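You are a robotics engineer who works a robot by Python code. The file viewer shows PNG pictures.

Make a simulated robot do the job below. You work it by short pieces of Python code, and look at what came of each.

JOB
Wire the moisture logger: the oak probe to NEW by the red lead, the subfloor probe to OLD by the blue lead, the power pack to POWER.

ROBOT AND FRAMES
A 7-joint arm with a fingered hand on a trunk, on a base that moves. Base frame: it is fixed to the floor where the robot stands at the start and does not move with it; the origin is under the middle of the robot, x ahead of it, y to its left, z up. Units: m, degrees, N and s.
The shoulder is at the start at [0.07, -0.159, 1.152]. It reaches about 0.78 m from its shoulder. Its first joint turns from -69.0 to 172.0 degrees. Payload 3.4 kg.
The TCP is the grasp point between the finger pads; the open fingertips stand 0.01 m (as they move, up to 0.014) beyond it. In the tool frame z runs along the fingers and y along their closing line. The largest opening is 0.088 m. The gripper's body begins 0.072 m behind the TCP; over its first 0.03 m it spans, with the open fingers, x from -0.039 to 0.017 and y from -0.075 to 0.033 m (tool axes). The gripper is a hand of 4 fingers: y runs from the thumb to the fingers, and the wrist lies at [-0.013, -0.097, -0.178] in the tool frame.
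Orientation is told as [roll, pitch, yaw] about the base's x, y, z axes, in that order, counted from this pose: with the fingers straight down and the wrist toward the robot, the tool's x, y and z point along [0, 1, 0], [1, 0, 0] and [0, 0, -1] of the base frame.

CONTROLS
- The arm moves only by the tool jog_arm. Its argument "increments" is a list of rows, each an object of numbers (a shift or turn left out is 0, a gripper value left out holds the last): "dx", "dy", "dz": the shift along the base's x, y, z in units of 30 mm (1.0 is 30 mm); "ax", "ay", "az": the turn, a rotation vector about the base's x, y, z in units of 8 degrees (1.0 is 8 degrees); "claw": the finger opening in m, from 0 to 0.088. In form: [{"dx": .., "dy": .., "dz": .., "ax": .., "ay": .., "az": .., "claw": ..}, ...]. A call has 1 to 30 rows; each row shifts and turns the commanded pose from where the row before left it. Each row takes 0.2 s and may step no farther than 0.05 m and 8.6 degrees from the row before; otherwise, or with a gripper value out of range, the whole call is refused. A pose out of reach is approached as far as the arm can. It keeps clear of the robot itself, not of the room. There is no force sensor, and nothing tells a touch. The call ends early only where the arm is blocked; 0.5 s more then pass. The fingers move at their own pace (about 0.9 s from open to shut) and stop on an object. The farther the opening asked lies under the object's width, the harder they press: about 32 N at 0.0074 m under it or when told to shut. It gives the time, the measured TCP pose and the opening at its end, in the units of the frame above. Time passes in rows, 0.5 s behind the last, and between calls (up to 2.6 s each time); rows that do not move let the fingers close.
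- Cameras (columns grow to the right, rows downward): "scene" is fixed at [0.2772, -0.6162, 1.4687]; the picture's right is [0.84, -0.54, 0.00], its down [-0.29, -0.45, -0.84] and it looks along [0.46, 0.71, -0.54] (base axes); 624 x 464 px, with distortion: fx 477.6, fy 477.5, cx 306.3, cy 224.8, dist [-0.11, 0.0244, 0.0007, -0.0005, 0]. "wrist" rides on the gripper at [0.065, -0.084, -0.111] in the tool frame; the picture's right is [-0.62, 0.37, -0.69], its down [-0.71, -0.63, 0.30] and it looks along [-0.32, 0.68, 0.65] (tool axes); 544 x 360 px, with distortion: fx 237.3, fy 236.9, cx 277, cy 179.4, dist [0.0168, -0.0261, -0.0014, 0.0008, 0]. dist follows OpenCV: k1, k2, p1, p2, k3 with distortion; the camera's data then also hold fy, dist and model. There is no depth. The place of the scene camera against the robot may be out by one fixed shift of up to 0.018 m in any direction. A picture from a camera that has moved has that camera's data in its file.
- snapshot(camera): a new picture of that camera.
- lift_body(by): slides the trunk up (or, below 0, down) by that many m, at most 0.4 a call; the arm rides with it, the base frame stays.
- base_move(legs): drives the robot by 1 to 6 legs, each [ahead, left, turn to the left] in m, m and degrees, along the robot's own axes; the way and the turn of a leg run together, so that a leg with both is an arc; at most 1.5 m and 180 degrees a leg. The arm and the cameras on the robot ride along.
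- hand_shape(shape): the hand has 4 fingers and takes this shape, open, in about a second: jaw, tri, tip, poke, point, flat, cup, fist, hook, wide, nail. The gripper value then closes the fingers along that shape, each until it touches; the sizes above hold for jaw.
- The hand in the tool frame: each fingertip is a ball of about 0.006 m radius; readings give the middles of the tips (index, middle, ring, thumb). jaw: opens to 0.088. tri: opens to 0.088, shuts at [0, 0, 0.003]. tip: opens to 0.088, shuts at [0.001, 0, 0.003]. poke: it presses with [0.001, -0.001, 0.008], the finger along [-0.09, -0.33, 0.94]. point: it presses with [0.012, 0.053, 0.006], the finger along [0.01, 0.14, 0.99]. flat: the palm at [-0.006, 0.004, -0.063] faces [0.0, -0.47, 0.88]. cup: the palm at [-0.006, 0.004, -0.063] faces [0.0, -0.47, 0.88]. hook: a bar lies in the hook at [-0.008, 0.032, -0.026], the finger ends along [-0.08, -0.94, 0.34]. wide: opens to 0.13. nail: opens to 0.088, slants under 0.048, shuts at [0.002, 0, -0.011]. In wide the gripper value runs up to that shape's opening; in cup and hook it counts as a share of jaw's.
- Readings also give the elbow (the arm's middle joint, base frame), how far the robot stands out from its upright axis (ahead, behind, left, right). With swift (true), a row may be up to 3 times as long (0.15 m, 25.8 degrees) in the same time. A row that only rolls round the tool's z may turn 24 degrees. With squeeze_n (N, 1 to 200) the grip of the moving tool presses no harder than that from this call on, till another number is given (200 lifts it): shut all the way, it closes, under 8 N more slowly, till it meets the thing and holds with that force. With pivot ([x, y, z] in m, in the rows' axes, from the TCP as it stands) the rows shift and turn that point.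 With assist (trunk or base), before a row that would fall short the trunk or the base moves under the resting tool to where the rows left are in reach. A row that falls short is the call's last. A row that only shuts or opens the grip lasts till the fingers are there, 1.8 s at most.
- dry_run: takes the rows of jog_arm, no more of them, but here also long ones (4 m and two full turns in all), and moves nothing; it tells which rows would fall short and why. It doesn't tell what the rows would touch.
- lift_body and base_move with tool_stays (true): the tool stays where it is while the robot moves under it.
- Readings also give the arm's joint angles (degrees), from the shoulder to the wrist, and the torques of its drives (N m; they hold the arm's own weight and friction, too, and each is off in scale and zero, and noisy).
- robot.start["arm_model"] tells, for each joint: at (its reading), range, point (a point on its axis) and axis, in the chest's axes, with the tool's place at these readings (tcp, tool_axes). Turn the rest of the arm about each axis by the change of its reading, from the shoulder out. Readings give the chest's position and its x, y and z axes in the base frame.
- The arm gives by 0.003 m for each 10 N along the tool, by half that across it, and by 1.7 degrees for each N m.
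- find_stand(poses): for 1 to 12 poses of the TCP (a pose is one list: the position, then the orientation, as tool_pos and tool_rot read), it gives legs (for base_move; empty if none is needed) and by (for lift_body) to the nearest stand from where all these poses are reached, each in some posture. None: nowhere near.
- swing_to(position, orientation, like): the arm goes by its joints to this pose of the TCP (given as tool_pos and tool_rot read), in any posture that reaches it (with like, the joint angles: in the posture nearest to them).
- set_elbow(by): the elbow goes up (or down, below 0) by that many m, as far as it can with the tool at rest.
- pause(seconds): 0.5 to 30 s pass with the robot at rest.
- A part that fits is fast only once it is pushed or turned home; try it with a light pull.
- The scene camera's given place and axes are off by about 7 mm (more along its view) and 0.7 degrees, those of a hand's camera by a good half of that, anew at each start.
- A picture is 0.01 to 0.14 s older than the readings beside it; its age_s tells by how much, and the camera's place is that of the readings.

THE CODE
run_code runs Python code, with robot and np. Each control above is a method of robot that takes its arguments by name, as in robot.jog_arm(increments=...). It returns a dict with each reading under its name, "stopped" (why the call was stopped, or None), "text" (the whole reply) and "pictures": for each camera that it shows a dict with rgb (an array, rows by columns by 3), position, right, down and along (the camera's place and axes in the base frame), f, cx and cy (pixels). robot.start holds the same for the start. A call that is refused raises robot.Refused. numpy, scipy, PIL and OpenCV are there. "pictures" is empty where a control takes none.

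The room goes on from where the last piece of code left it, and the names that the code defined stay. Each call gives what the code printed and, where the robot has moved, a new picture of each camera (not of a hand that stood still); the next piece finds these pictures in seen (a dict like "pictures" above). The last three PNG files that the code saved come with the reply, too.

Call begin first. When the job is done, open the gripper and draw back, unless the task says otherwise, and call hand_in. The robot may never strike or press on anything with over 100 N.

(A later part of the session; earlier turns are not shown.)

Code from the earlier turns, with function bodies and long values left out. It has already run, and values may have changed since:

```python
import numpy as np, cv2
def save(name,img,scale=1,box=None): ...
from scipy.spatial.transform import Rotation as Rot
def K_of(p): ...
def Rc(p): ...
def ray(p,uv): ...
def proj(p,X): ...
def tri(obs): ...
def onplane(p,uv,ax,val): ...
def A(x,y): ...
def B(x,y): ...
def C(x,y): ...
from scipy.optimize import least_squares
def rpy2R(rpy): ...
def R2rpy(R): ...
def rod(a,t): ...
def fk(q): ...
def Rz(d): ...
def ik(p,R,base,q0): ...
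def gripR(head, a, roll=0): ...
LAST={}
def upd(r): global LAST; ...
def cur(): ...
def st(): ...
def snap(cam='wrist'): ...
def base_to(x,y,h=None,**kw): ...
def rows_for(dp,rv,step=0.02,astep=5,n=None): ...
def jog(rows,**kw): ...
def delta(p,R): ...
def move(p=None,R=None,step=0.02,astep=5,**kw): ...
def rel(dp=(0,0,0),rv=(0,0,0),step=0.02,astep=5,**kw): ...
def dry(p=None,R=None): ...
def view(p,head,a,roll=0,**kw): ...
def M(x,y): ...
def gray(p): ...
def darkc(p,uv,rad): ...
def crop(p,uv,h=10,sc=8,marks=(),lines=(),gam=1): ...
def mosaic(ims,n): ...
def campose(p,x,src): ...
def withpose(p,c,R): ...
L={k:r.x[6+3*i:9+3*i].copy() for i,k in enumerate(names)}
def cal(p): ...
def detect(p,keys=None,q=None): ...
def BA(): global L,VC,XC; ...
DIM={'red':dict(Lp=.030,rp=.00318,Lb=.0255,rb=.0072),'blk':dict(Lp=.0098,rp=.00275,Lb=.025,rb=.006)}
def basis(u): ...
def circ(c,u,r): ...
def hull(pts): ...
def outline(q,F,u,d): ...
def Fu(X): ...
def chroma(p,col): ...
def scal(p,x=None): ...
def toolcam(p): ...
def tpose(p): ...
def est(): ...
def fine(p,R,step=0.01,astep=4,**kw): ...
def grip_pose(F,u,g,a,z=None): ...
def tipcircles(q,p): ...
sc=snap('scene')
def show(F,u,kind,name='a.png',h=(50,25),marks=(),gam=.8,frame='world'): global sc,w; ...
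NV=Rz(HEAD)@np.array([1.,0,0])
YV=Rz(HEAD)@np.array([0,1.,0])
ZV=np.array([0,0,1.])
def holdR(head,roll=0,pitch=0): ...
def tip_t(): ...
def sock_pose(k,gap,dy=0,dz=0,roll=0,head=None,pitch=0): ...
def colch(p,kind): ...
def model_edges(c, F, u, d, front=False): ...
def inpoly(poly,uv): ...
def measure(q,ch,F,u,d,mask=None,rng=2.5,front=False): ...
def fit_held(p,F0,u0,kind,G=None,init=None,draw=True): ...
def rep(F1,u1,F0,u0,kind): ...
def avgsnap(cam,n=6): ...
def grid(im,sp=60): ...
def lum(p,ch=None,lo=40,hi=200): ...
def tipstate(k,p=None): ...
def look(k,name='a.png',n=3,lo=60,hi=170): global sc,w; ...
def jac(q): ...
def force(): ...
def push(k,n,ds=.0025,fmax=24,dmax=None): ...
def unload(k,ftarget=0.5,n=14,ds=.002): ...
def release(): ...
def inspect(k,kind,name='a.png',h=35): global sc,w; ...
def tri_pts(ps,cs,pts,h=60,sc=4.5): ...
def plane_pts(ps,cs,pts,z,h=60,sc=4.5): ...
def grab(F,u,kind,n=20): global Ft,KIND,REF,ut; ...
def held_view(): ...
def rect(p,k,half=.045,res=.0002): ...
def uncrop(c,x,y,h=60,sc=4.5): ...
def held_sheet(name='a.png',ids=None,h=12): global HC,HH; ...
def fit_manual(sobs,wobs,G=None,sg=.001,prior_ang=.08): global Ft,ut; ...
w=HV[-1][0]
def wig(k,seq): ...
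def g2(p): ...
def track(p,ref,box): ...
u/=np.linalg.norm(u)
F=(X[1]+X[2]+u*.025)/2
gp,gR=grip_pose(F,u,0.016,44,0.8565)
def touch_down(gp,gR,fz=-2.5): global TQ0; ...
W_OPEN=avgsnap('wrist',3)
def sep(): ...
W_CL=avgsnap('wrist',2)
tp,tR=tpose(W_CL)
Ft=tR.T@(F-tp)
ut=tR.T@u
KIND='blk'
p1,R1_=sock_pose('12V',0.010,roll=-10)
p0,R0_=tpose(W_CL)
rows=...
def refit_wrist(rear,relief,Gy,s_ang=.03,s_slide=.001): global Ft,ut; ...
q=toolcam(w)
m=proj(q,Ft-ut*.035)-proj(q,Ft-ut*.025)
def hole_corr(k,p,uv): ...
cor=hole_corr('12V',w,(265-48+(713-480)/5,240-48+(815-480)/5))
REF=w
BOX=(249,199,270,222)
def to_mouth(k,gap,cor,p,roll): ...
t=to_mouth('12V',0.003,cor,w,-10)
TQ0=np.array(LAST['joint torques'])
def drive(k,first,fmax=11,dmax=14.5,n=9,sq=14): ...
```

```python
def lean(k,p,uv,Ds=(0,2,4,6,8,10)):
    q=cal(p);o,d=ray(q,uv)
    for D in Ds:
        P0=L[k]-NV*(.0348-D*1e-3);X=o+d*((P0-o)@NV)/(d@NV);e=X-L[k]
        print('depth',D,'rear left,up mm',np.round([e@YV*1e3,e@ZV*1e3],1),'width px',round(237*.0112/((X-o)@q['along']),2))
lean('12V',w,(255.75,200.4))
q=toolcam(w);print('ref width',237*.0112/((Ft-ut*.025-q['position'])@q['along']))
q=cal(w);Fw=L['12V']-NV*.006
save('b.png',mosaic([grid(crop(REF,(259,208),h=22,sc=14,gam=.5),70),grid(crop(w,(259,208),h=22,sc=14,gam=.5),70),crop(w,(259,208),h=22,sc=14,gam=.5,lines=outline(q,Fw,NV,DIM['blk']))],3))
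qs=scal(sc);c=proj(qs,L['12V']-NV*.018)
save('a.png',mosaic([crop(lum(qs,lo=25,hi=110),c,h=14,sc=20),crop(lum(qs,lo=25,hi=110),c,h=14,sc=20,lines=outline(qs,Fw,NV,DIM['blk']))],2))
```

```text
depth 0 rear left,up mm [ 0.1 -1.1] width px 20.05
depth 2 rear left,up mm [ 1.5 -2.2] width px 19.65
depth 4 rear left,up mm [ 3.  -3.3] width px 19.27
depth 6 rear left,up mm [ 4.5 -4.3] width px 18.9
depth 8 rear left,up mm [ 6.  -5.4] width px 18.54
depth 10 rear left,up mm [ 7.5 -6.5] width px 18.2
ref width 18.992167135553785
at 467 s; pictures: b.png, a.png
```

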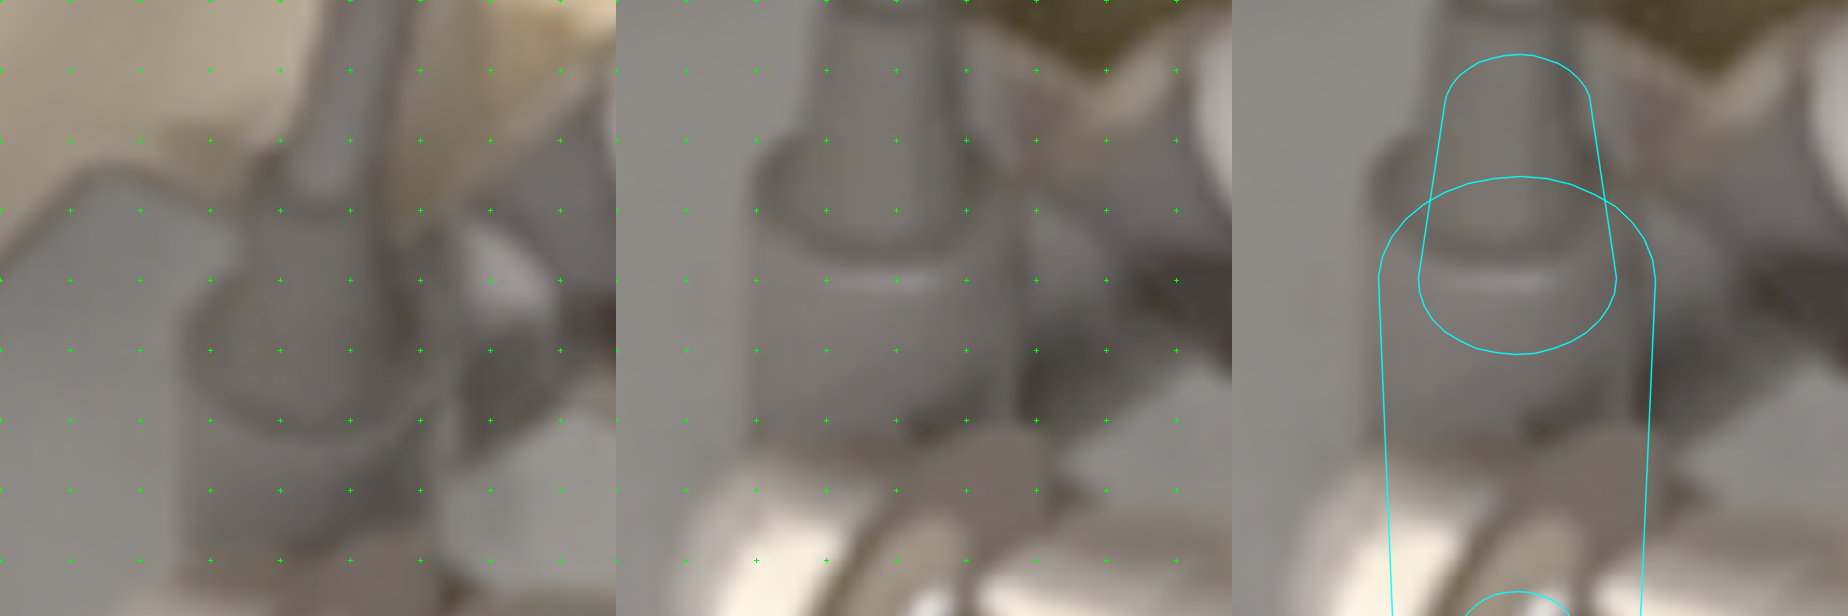

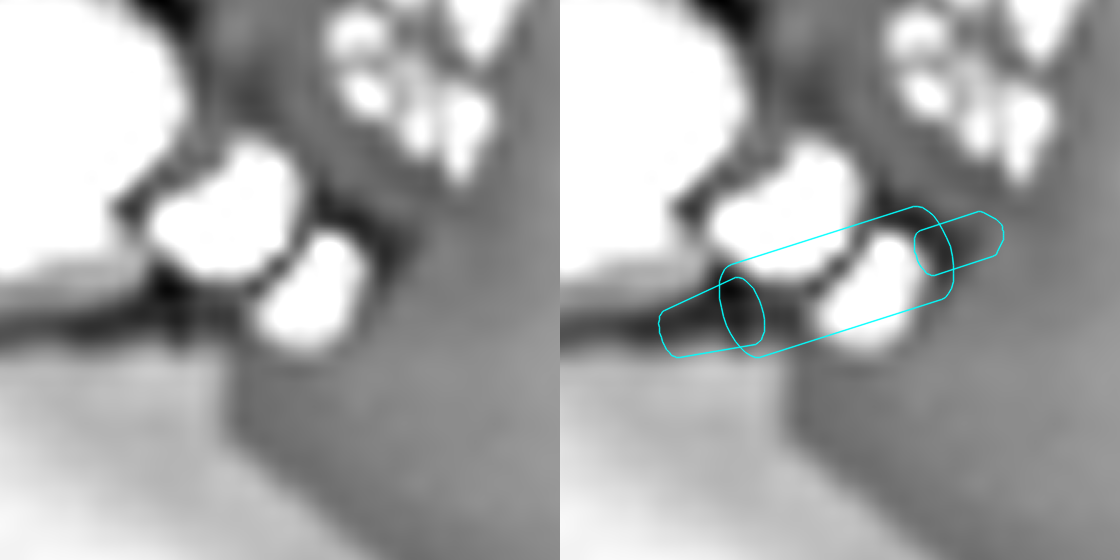

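```python
ims=[]
for i in range(3):
    rel(-YV*.0012+ZV*.0007,step=.002);p=snap();print(tipstate('12V',p)[0],force(),round(sep(),4),LAST['fingertips'][0],LAST['fingertips'][3])
    q=cal(p);ims.append(crop(p,(259,208),h=22,sc=12,gam=.5,lines=outline(q,L['12V']-NV*.003,NV,DIM['blk'])[::2]))
    if sep()<0.012: break
save('b.png',mosaic(ims,3))
look('12V',n=4,lo=25,hi=110)
```

```text
[10.4  1.3  0.2] [12.7 -1.1 -2.2] 0.0168 [0.002, 0.0097, 0.0035] [0.0047, -0.0071, 0.0019]
[10.5  0.2  1.6] [11.5 -2.4 -1.4] 0.0172 [0.002, 0.0097, 0.0035] [0.003, -0.0075, 0.0015]
[10.8 -0.2  1.9] [10.7 -3.2  0.3] 0.0172 [0.002, 0.0097, 0.0035] [0.003, -0.0075, 0.0015]
tip (in,left,up) mm, (yaw,pitch) [10.8 -0.2  1.9] [ 0.1 -0.4] w 0.0028 tq [8.56, 9.5, 6.1, -4.12, -1.07, 1.4, -0.34]
at 469 s; pictures: scene, wrist, b.png, a.png
```

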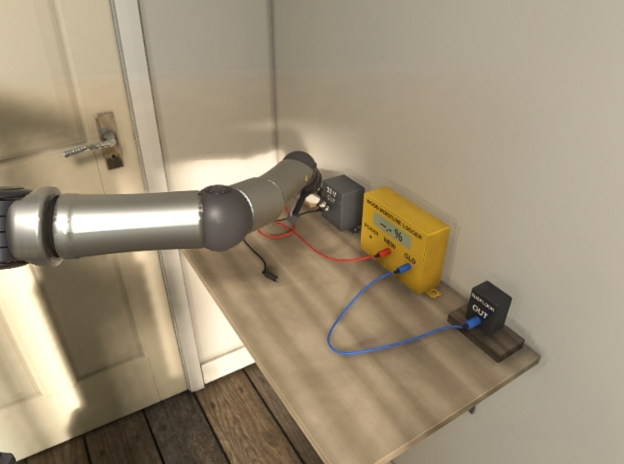

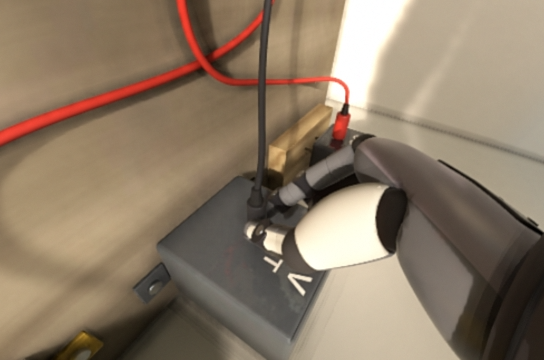

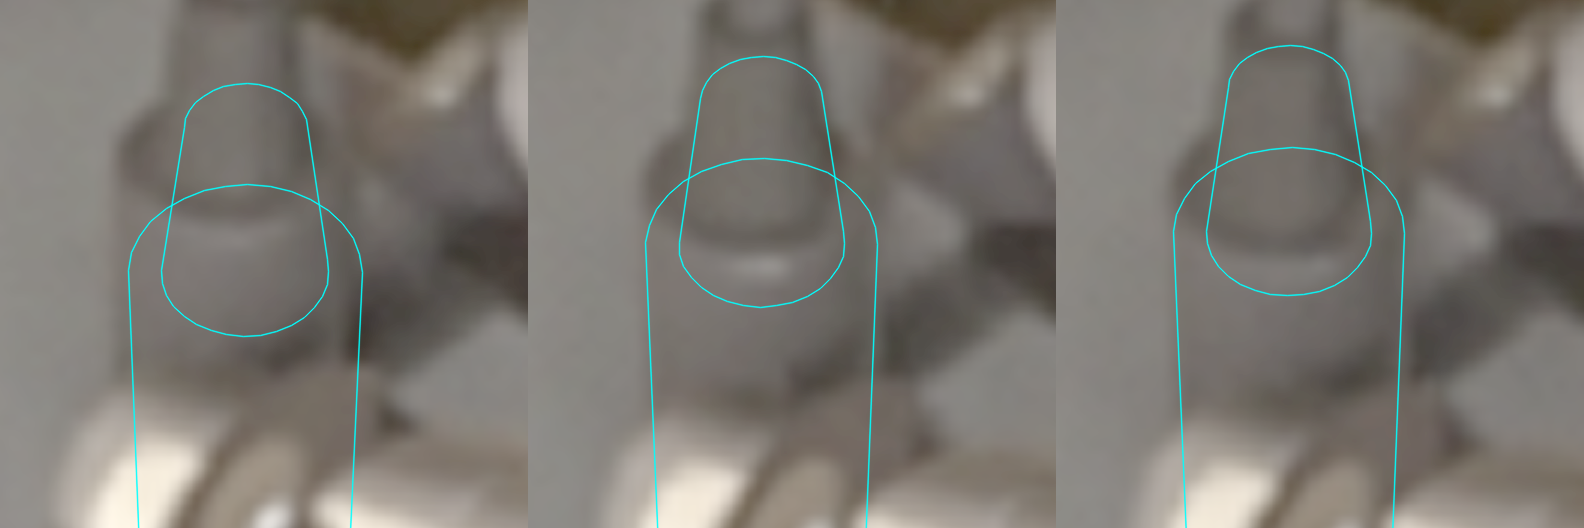

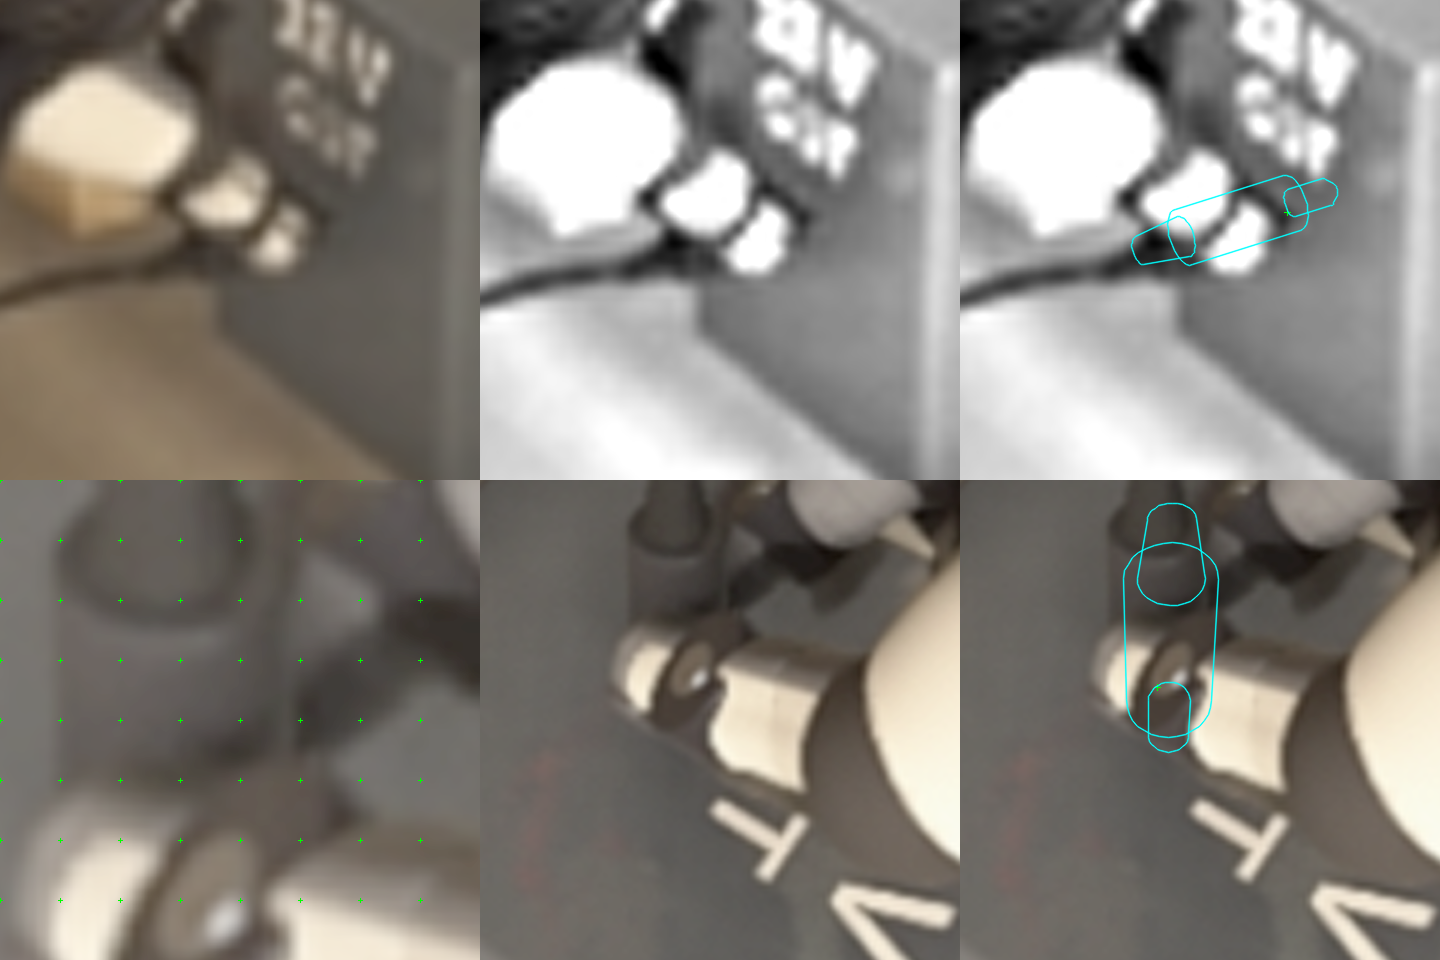

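```python
ims=[]
for i in range(6):
    rel(NV*.0015-YV*.0001-ZV*.0002,step=.001);p=snap();f=force();t=tipstate('12V',p)[0];print(t,f,round(sep(),4),LAST['fingertips'][0],LAST['fingertips'][3])
    q=cal(p);ims.append(crop(p,(259,208),h=22,sc=12,gam=.5,lines=outline(q,L['12V'],NV,DIM['blk'])[::2]))
    if sep()<0.011 or f[0]>16.5 or t[0]>17: break
save('b.png',mosaic(ims,3))
look('12V',n=4,lo=25,hi=110)
```

```text
[13.2 -0.9  2.5] [ 9.9 -1.3 -1.3] 0.0165 [0.0032, 0.0091, 0.0041] [0.0016, -0.0074, 0.0016]
[13.5 -0.6  2.5] [11.  -0.8 -1.8] 0.0156 [0.0032, 0.0091, 0.0041] [0.0001, -0.0065, 0.0015]
[14.1 -0.8  1.9] [11.9 -1.3 -1.6] 0.0156 [0.0032, 0.0091, 0.0041] [0.0001, -0.0065, 0.0015]
[14.9 -0.6  1.7] [14.6 -1.9 -1.9] 0.0154 [0.0028, 0.0089, 0.0043] [0.0022, -0.0065, 0.0024]
[17.2 -0.6  3.3] [11.8 -3.5 -4.2] 0.0147 [0.0013, 0.0075, 0.0035] [0.0031, -0.0072, 0.0018]
tip (in,left,up) mm, (yaw,pitch) [17.2 -0.6  3.3] [ 0.1 -0.2] w 0.0029 tq [6.89, 8.82, 4.39, -4.37, -1.17, 0.97, -0.27]
at 472 s; pictures: scene, wrist, b.png, a.png
```

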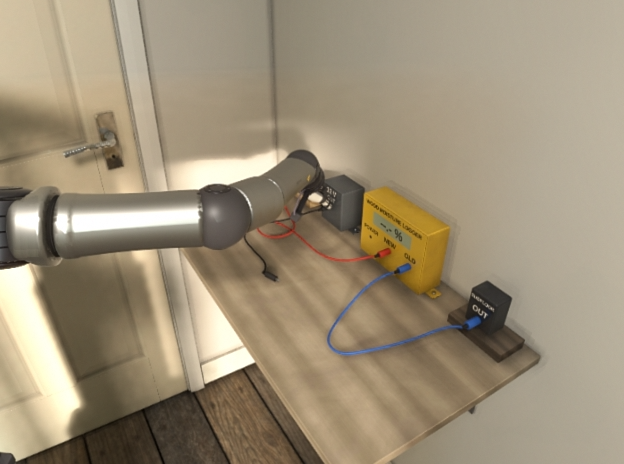

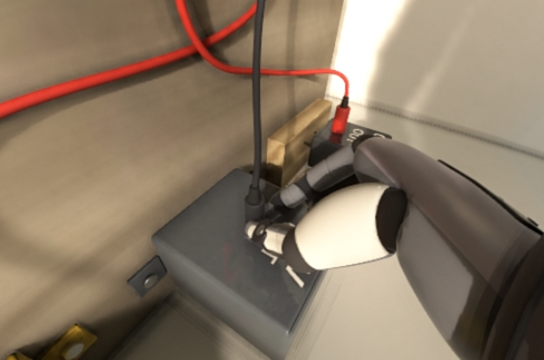

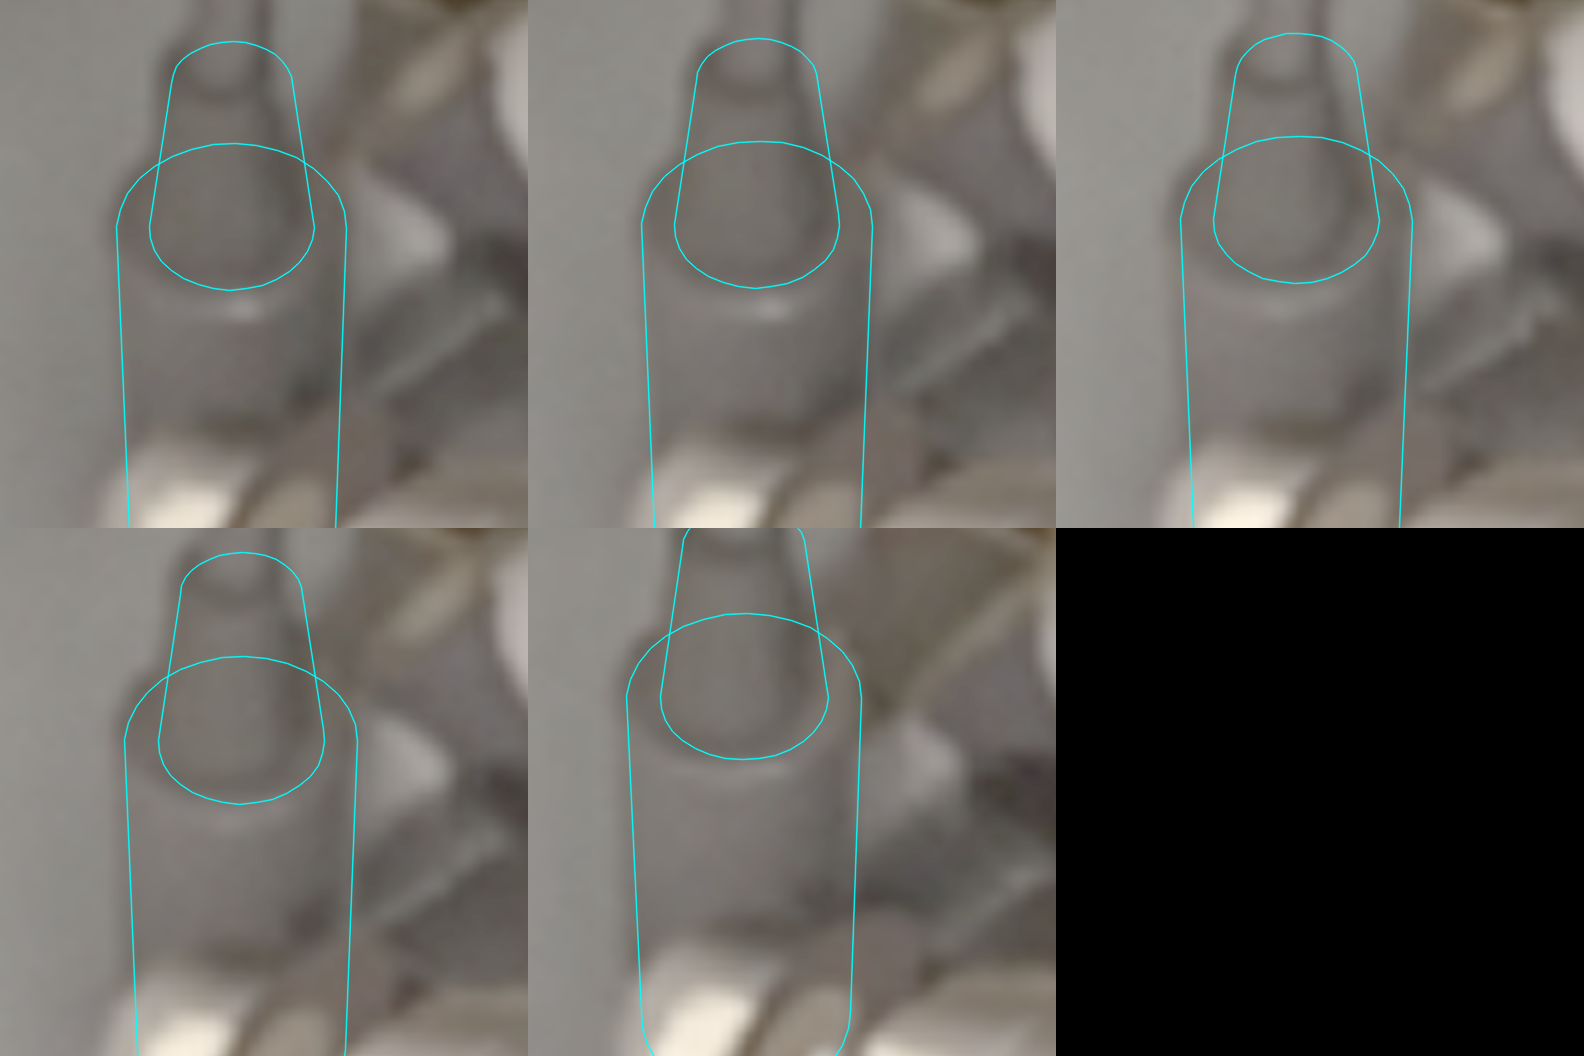

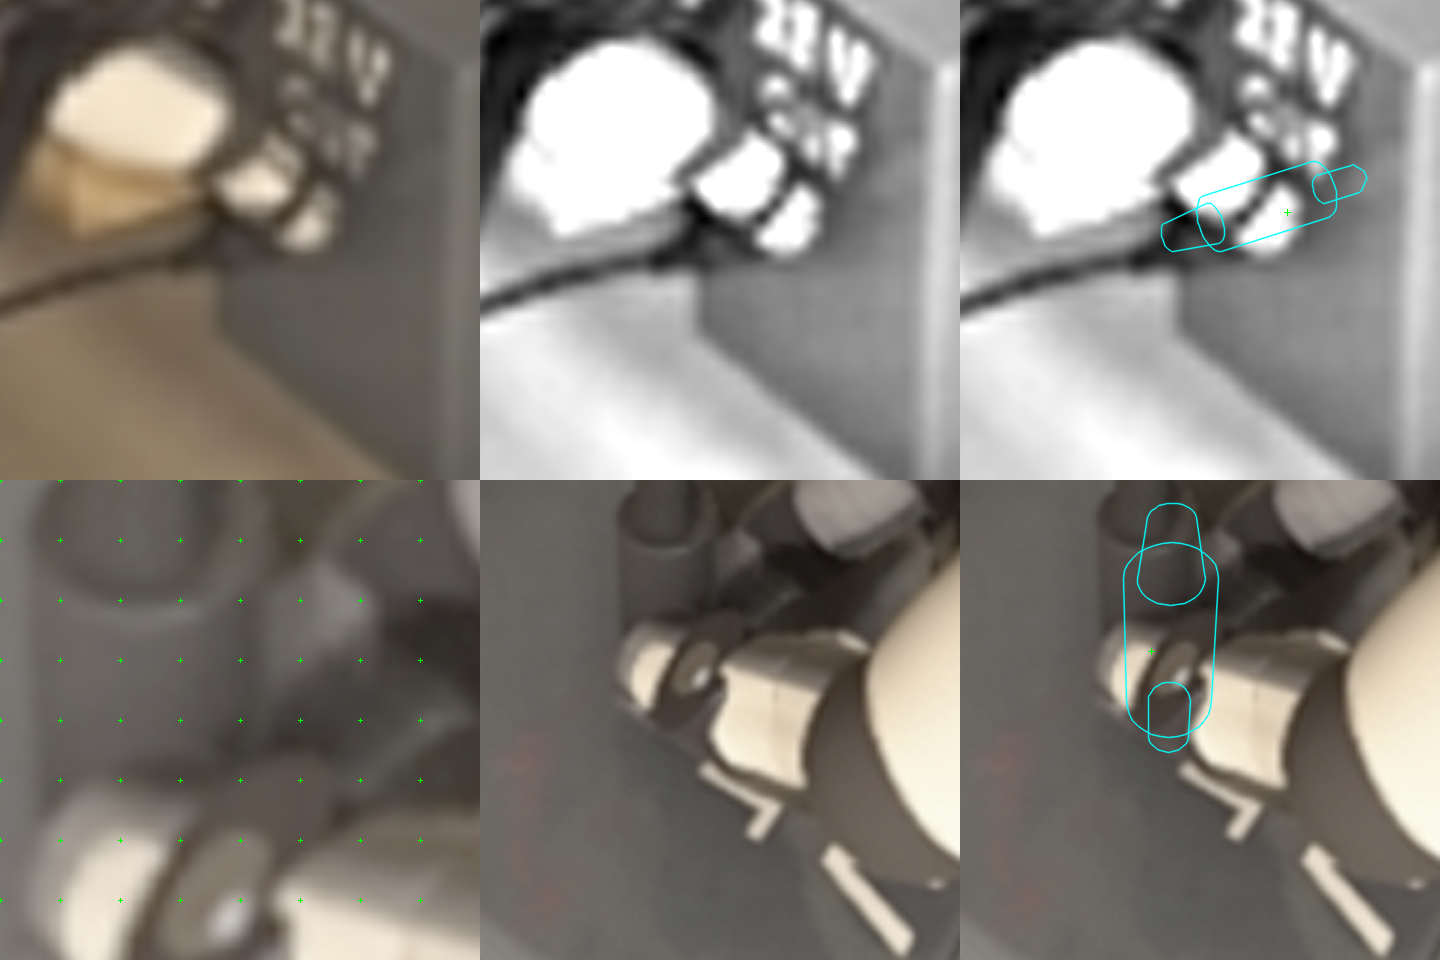

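```python
for i in range(8):
    f=force()
    if f[0]<-1.5 or sep()<0.009: break
    rel(-NV*(.0025 if f[0]>5 else .0012)+YV*(.0003 if f[1]<-1 else 0),step=.002);print(tipstate('12V')[0],force(),round(sep(),4))
jog([{'claw':0.026},{},{}]);tR=cur()[1]
rel(-tR[:,2]*0.03+np.array([0,0,.012]),step=.008);rel([-0.015,0,0.03],step=.015);st()
move([0.815,0.115,0.97],gripR(-45,15,-25),step=.015);st()
inspect('12V','blk',h=28)
```

```text
[18.3  0.3  4.9] [ 4.8 -5.2 -6.9] 0.0106
[18.   0.5  4.6] [ 2.8 -4.8 -7.1] 0.0106
[16.7  1.2  4.3] [ 1.7 -4.7 -8.2] 0.0106
[17.6  0.4  4.9] [-1.1 -5.1 -6.4] 0.0098
[16.   1.   4.2] [-2.3 -4.2 -6.1] 0.0098
t 479.3 pos [0.8238, 0.1698, 0.9682] rot [-44.3, 10.3, 89.3] w 0.0263 q [72.5, 86.8, 105.1, 81.7, -100.5, -40.3, -54.6] elbow [0.4939, -0.0999, 1.1316] stop None
t 482.5 pos [0.8156, 0.1149, 0.9673] rot [-15.0, 25.1, 45.1] w 0.0263 q [86.3, 66.5, 105.5, 46.6, -108.7, -82.7, -19.5] elbow [0.5216, -0.0064, 1.1335] stop None
at 482 s; pictures: scene, wrist, a.png
```

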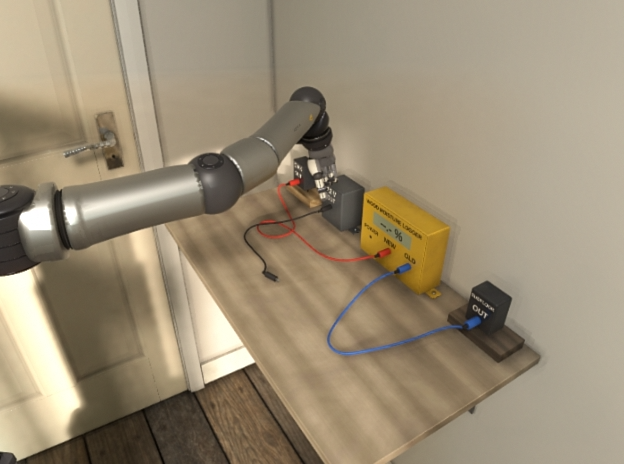

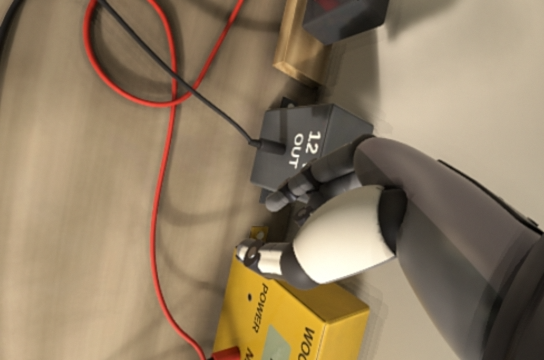

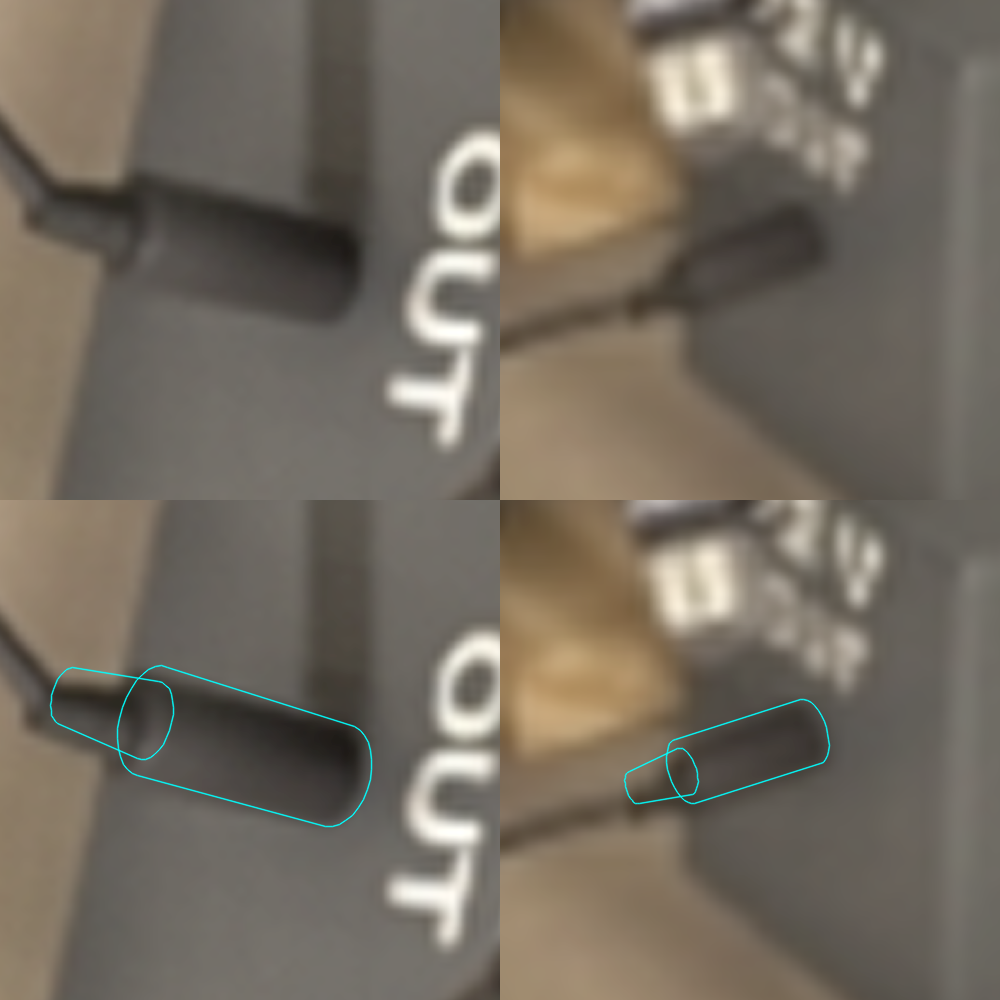

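```python
W12=w
move([0.72,0.05,0.97],gripR(-65,15,-15),step=.02);w1=snap();st()
jog([{'claw':0.023},{}])
move([0.675,0.035,0.93],gripR(-85,30),step=.02);w2=snap();st()
c0=onplane(scal(sc),(271,275),2,.856);print(c0)
CR={};ims=[]
for i,p in enumerate((w1,w2)):
    q=cal(p);CR[i]=np.round(proj(q,c0));ims.append(crop(q,CR[i],h=50,sc=7,gam=.7))
save('b.png',mosaic(ims,2))
```

```text
t 484.3 pos [0.7194, 0.0504, 0.9706] rot [-15.1, 15.0, 25.1] w 0.0263 q [83.1, 99.6, 101.2, 98.1, -110.1, -80.0, 22.2] elbow [0.461, -0.1509, 1.1429] stop None
t 486.8 pos [0.676, 0.0351, 0.9319] rot [-30.1, -0.4, 4.6] w 0.0255 q [76.5, 101.5, 93.1, 119.1, -138.2, -90.9, 61.2] elbow [0.4542, -0.1607, 1.1432] stop None
[0.6547 0.068  0.856 ]
at 487 s; pictures: scene, wrist, b.png
```

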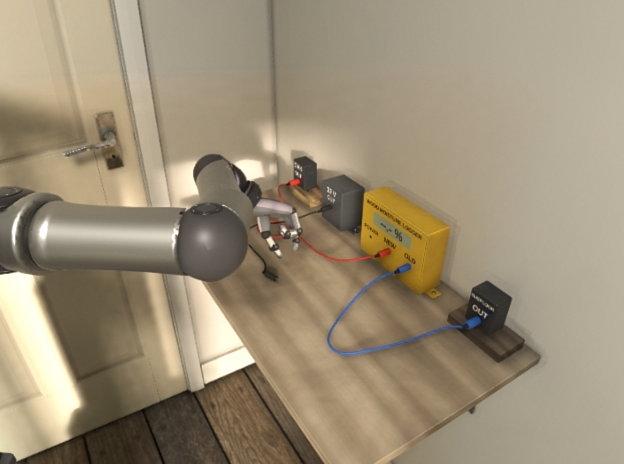

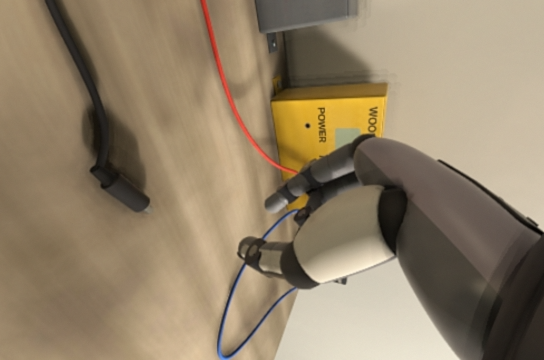

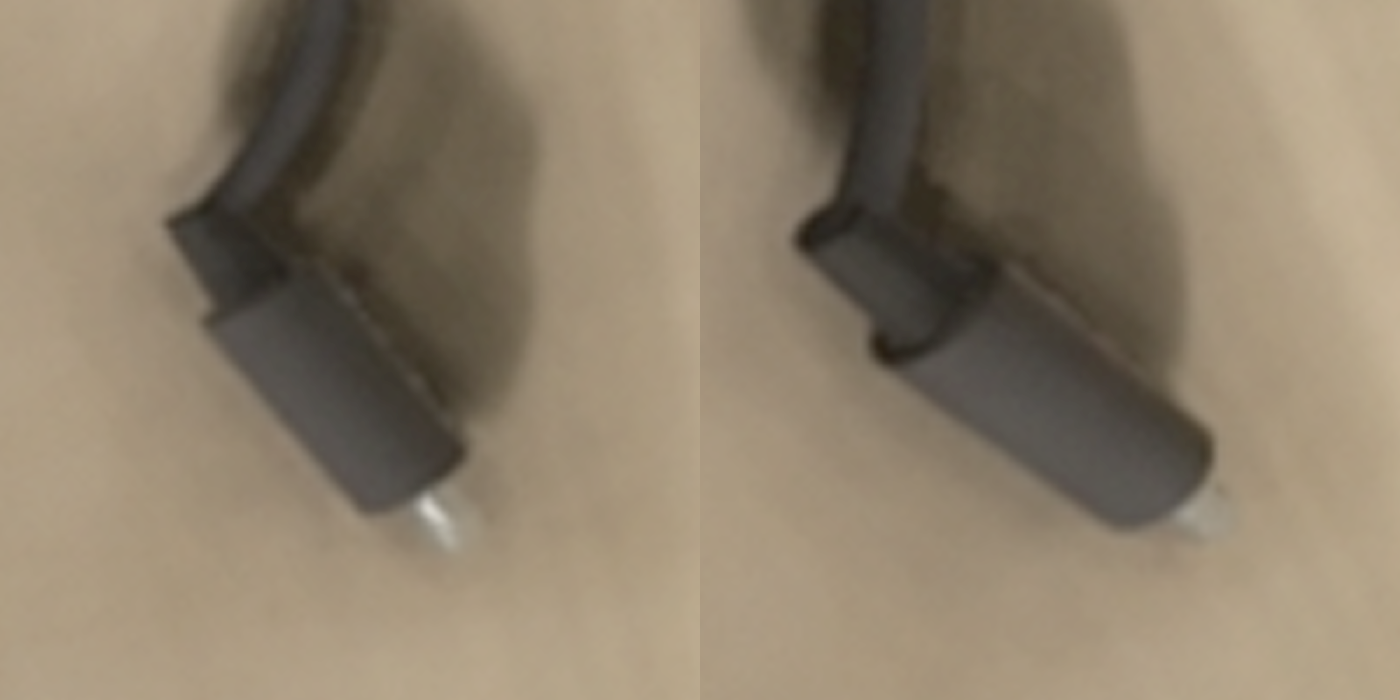

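```python
X=plane_pts((w1,w2),CR,[[(468,546),(1228,530)],[(415,480),(1160,480)],[(256,290),(937,311)],[(193,212),(828,225)]],0.8562,50,7)
u=X[0]-X[3];u[2]=0;u/=np.linalg.norm(u);F=(X[1]+X[2]+u*.025)/2;print(F,u)
gp,gR=grip_pose(F,u,0.0165,44,0.8565);print(gp,R2rpy(gR))
dry(gp,gR)
move(gp+[0,0,0.045],gR,step=.015);st()
fine(gp+[0,0,0.018],gR,step=.008)
touch_down(gp,gR)
show(F,u,'blk',gam=.6,h=(35,18));W_OPEN=avgsnap('wrist',3);print(gp)
```

```text
[0.6597 0.0436 0.6598 0.0435]
[0.6569 0.0527 0.6568 0.0522]
[0.6489 0.0768 0.6489 0.0763]
[0.646  0.0859 0.6458 0.0862]
[0.6568 0.0526 0.8562] [ 0.31   -0.9507  0.    ]
[0.6518 0.07   0.8585] [-44.      -0.      18.0609]
every row is in reach
fingertips at the last pose, as now bent (base frame): [[0.668, 0.074, 0.854], [0.641, 0.09, 0.891], [0.64, 0.084, 0.905], [0.635, 0.063, 0.856]]
t 488.2 pos [0.6502, 0.0697, 0.9024] rot [-43.7, 0.2, 18.1] w 0.0255 q [71.7, 92.7, 88.4, 123.8, -150.5, -96.8, 58.2] elbow [0.4804, -0.1259, 1.1311] stop None
t 491.1 pos [0.6519, 0.07, 0.8626] rot [-44.1, 0.1, 18.0] w 0.0255 q [68.8, 89.5, 83.8, 120.1, -154.0, -93.7, 63.7] elbow [0.4844, -0.1153, 1.1241] stop None
[0.6522 0.0701 0.8621] [ 0.3  0.1 -0.1] [0.0015, 0.0171, 0.0031] [0.0001, -0.018, 0.0023]
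[0.6528 0.0698 0.86  ] [-0.2 -0.1  0.5] [0.0015, 0.0171, 0.0031] [0.0001, -0.018, 0.0023]
[0.6527 0.0706 0.8597] [ 0.3  0.1 -0.2] [0.0015, 0.0171, 0.0031] [0.0001, -0.018, 0.0023]
[0.6526 0.0707 0.8579] [-0.4  0.3 -2.7] [0.0016, 0.013, 0.0015] [0.0, -0.0118, 0.0008]
[0.6518 0.07   0.8585]
at 493 s; pictures: scene, wrist, a.png
```

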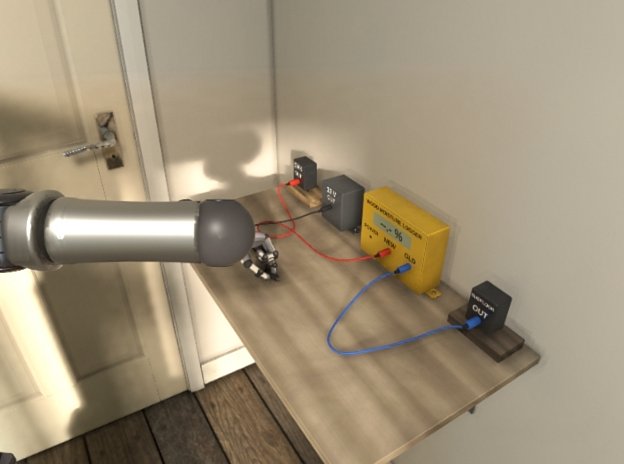

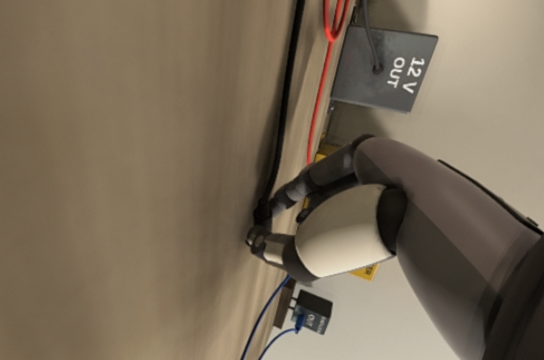

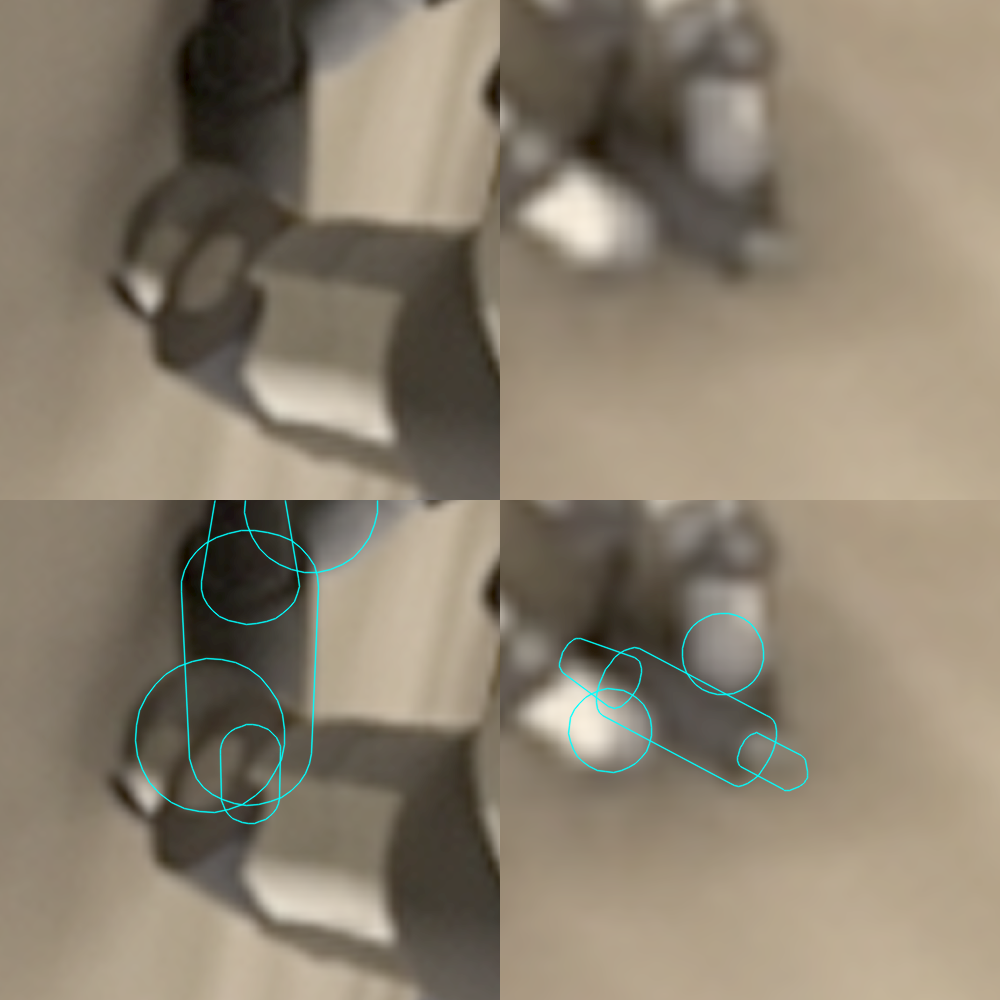

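```python
F=F-u*0.0012
jog([{'claw':0.0},{},{},{}],squeeze_n=8);print(LAST['fingertips'],sep())
W_CL=avgsnap('wrist',2);tp,tR=tpose(W_CL);Ft=tR.T@(F-tp);ut=tR.T@u;KIND='blk';print(Ft,ut)
HV=[]
R1_=holdR(-48,0);p0,R0_=tpose(W_CL);p1=np.array([0.71,0.045,0.915])
jog(rows_for(np.array([0,0,.016]),np.zeros(3),n=2)+rows_for(p1-p0-np.array([0,0,.016]),Rot.from_matrix(R1_@R0_.T).as_rotvec(degrees=True),n=6));held_view();st();print(sep())
if sep()>0.013:
    move(*sock_pose('POWER',0.013,roll=-10),step=.014,astep=5);held_view();st();print(LAST['fingertips'],sep())
held_sheet('c.png')
look('POWER',n=6)
q=toolcam(w)
save('b.png',mosaic([grid(crop(p,(262,218),h=25,sc=8,gam=.45),48) for p in (W_OPEN,W_CL,HV[0][0],w)]+[crop(p,(262,218),h=25,sc=8,gam=.45,lines=outline(q,Ft,ut,DIM['blk'])) for p in (W_OPEN,W_CL,HV[0][0],w)],4))
```

```text
[[0.0016, 0.0102, 0.0022], [-0.0065, -0.0023, -0.0491], [-0.0212, -0.0036, -0.0539], [-0.0001, -0.0088, 0.0011]] 0.019000000000000003
[-0.0112 -0.0013  0.0135] [-0.7197  0.0018  0.6943]
t 496.4 pos [0.7078, 0.0435, 0.9143] rot [-43.8, 0.3, 41.7] w 0.0081 q [69.2, 107.3, 88.9, 121.2, -155.9, -62.3, 38.9] elbow [0.4366, -0.1774, 1.1606] stop None
0.0199
t 498.9 pos [0.8278, 0.0197, 0.902] rot [-44.0, 9.6, 88.3] w 0.008 q [59.8, 101.4, 95.8, 77.9, -56.1, -22.0, -95.7] elbow [0.4588, -0.1533, 1.1603] stop None
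[[0.0015, 0.0104, 0.0043], [-0.0072, -0.0015, -0.0465], [-0.0208, -0.0054, -0.052], [-0.0002, -0.0095, 0.0028]] 0.0199
tip (in,left,up) mm, (yaw,pitch) [-11.7  -0.4   0.1] [0.3 0. ] w 0.008 tq [3.38, 6.36, 5.29, -0.91, 0.18, 0.44, 0.01]
at 499 s; pictures: scene, wrist, c.png, a.png, b.png
```

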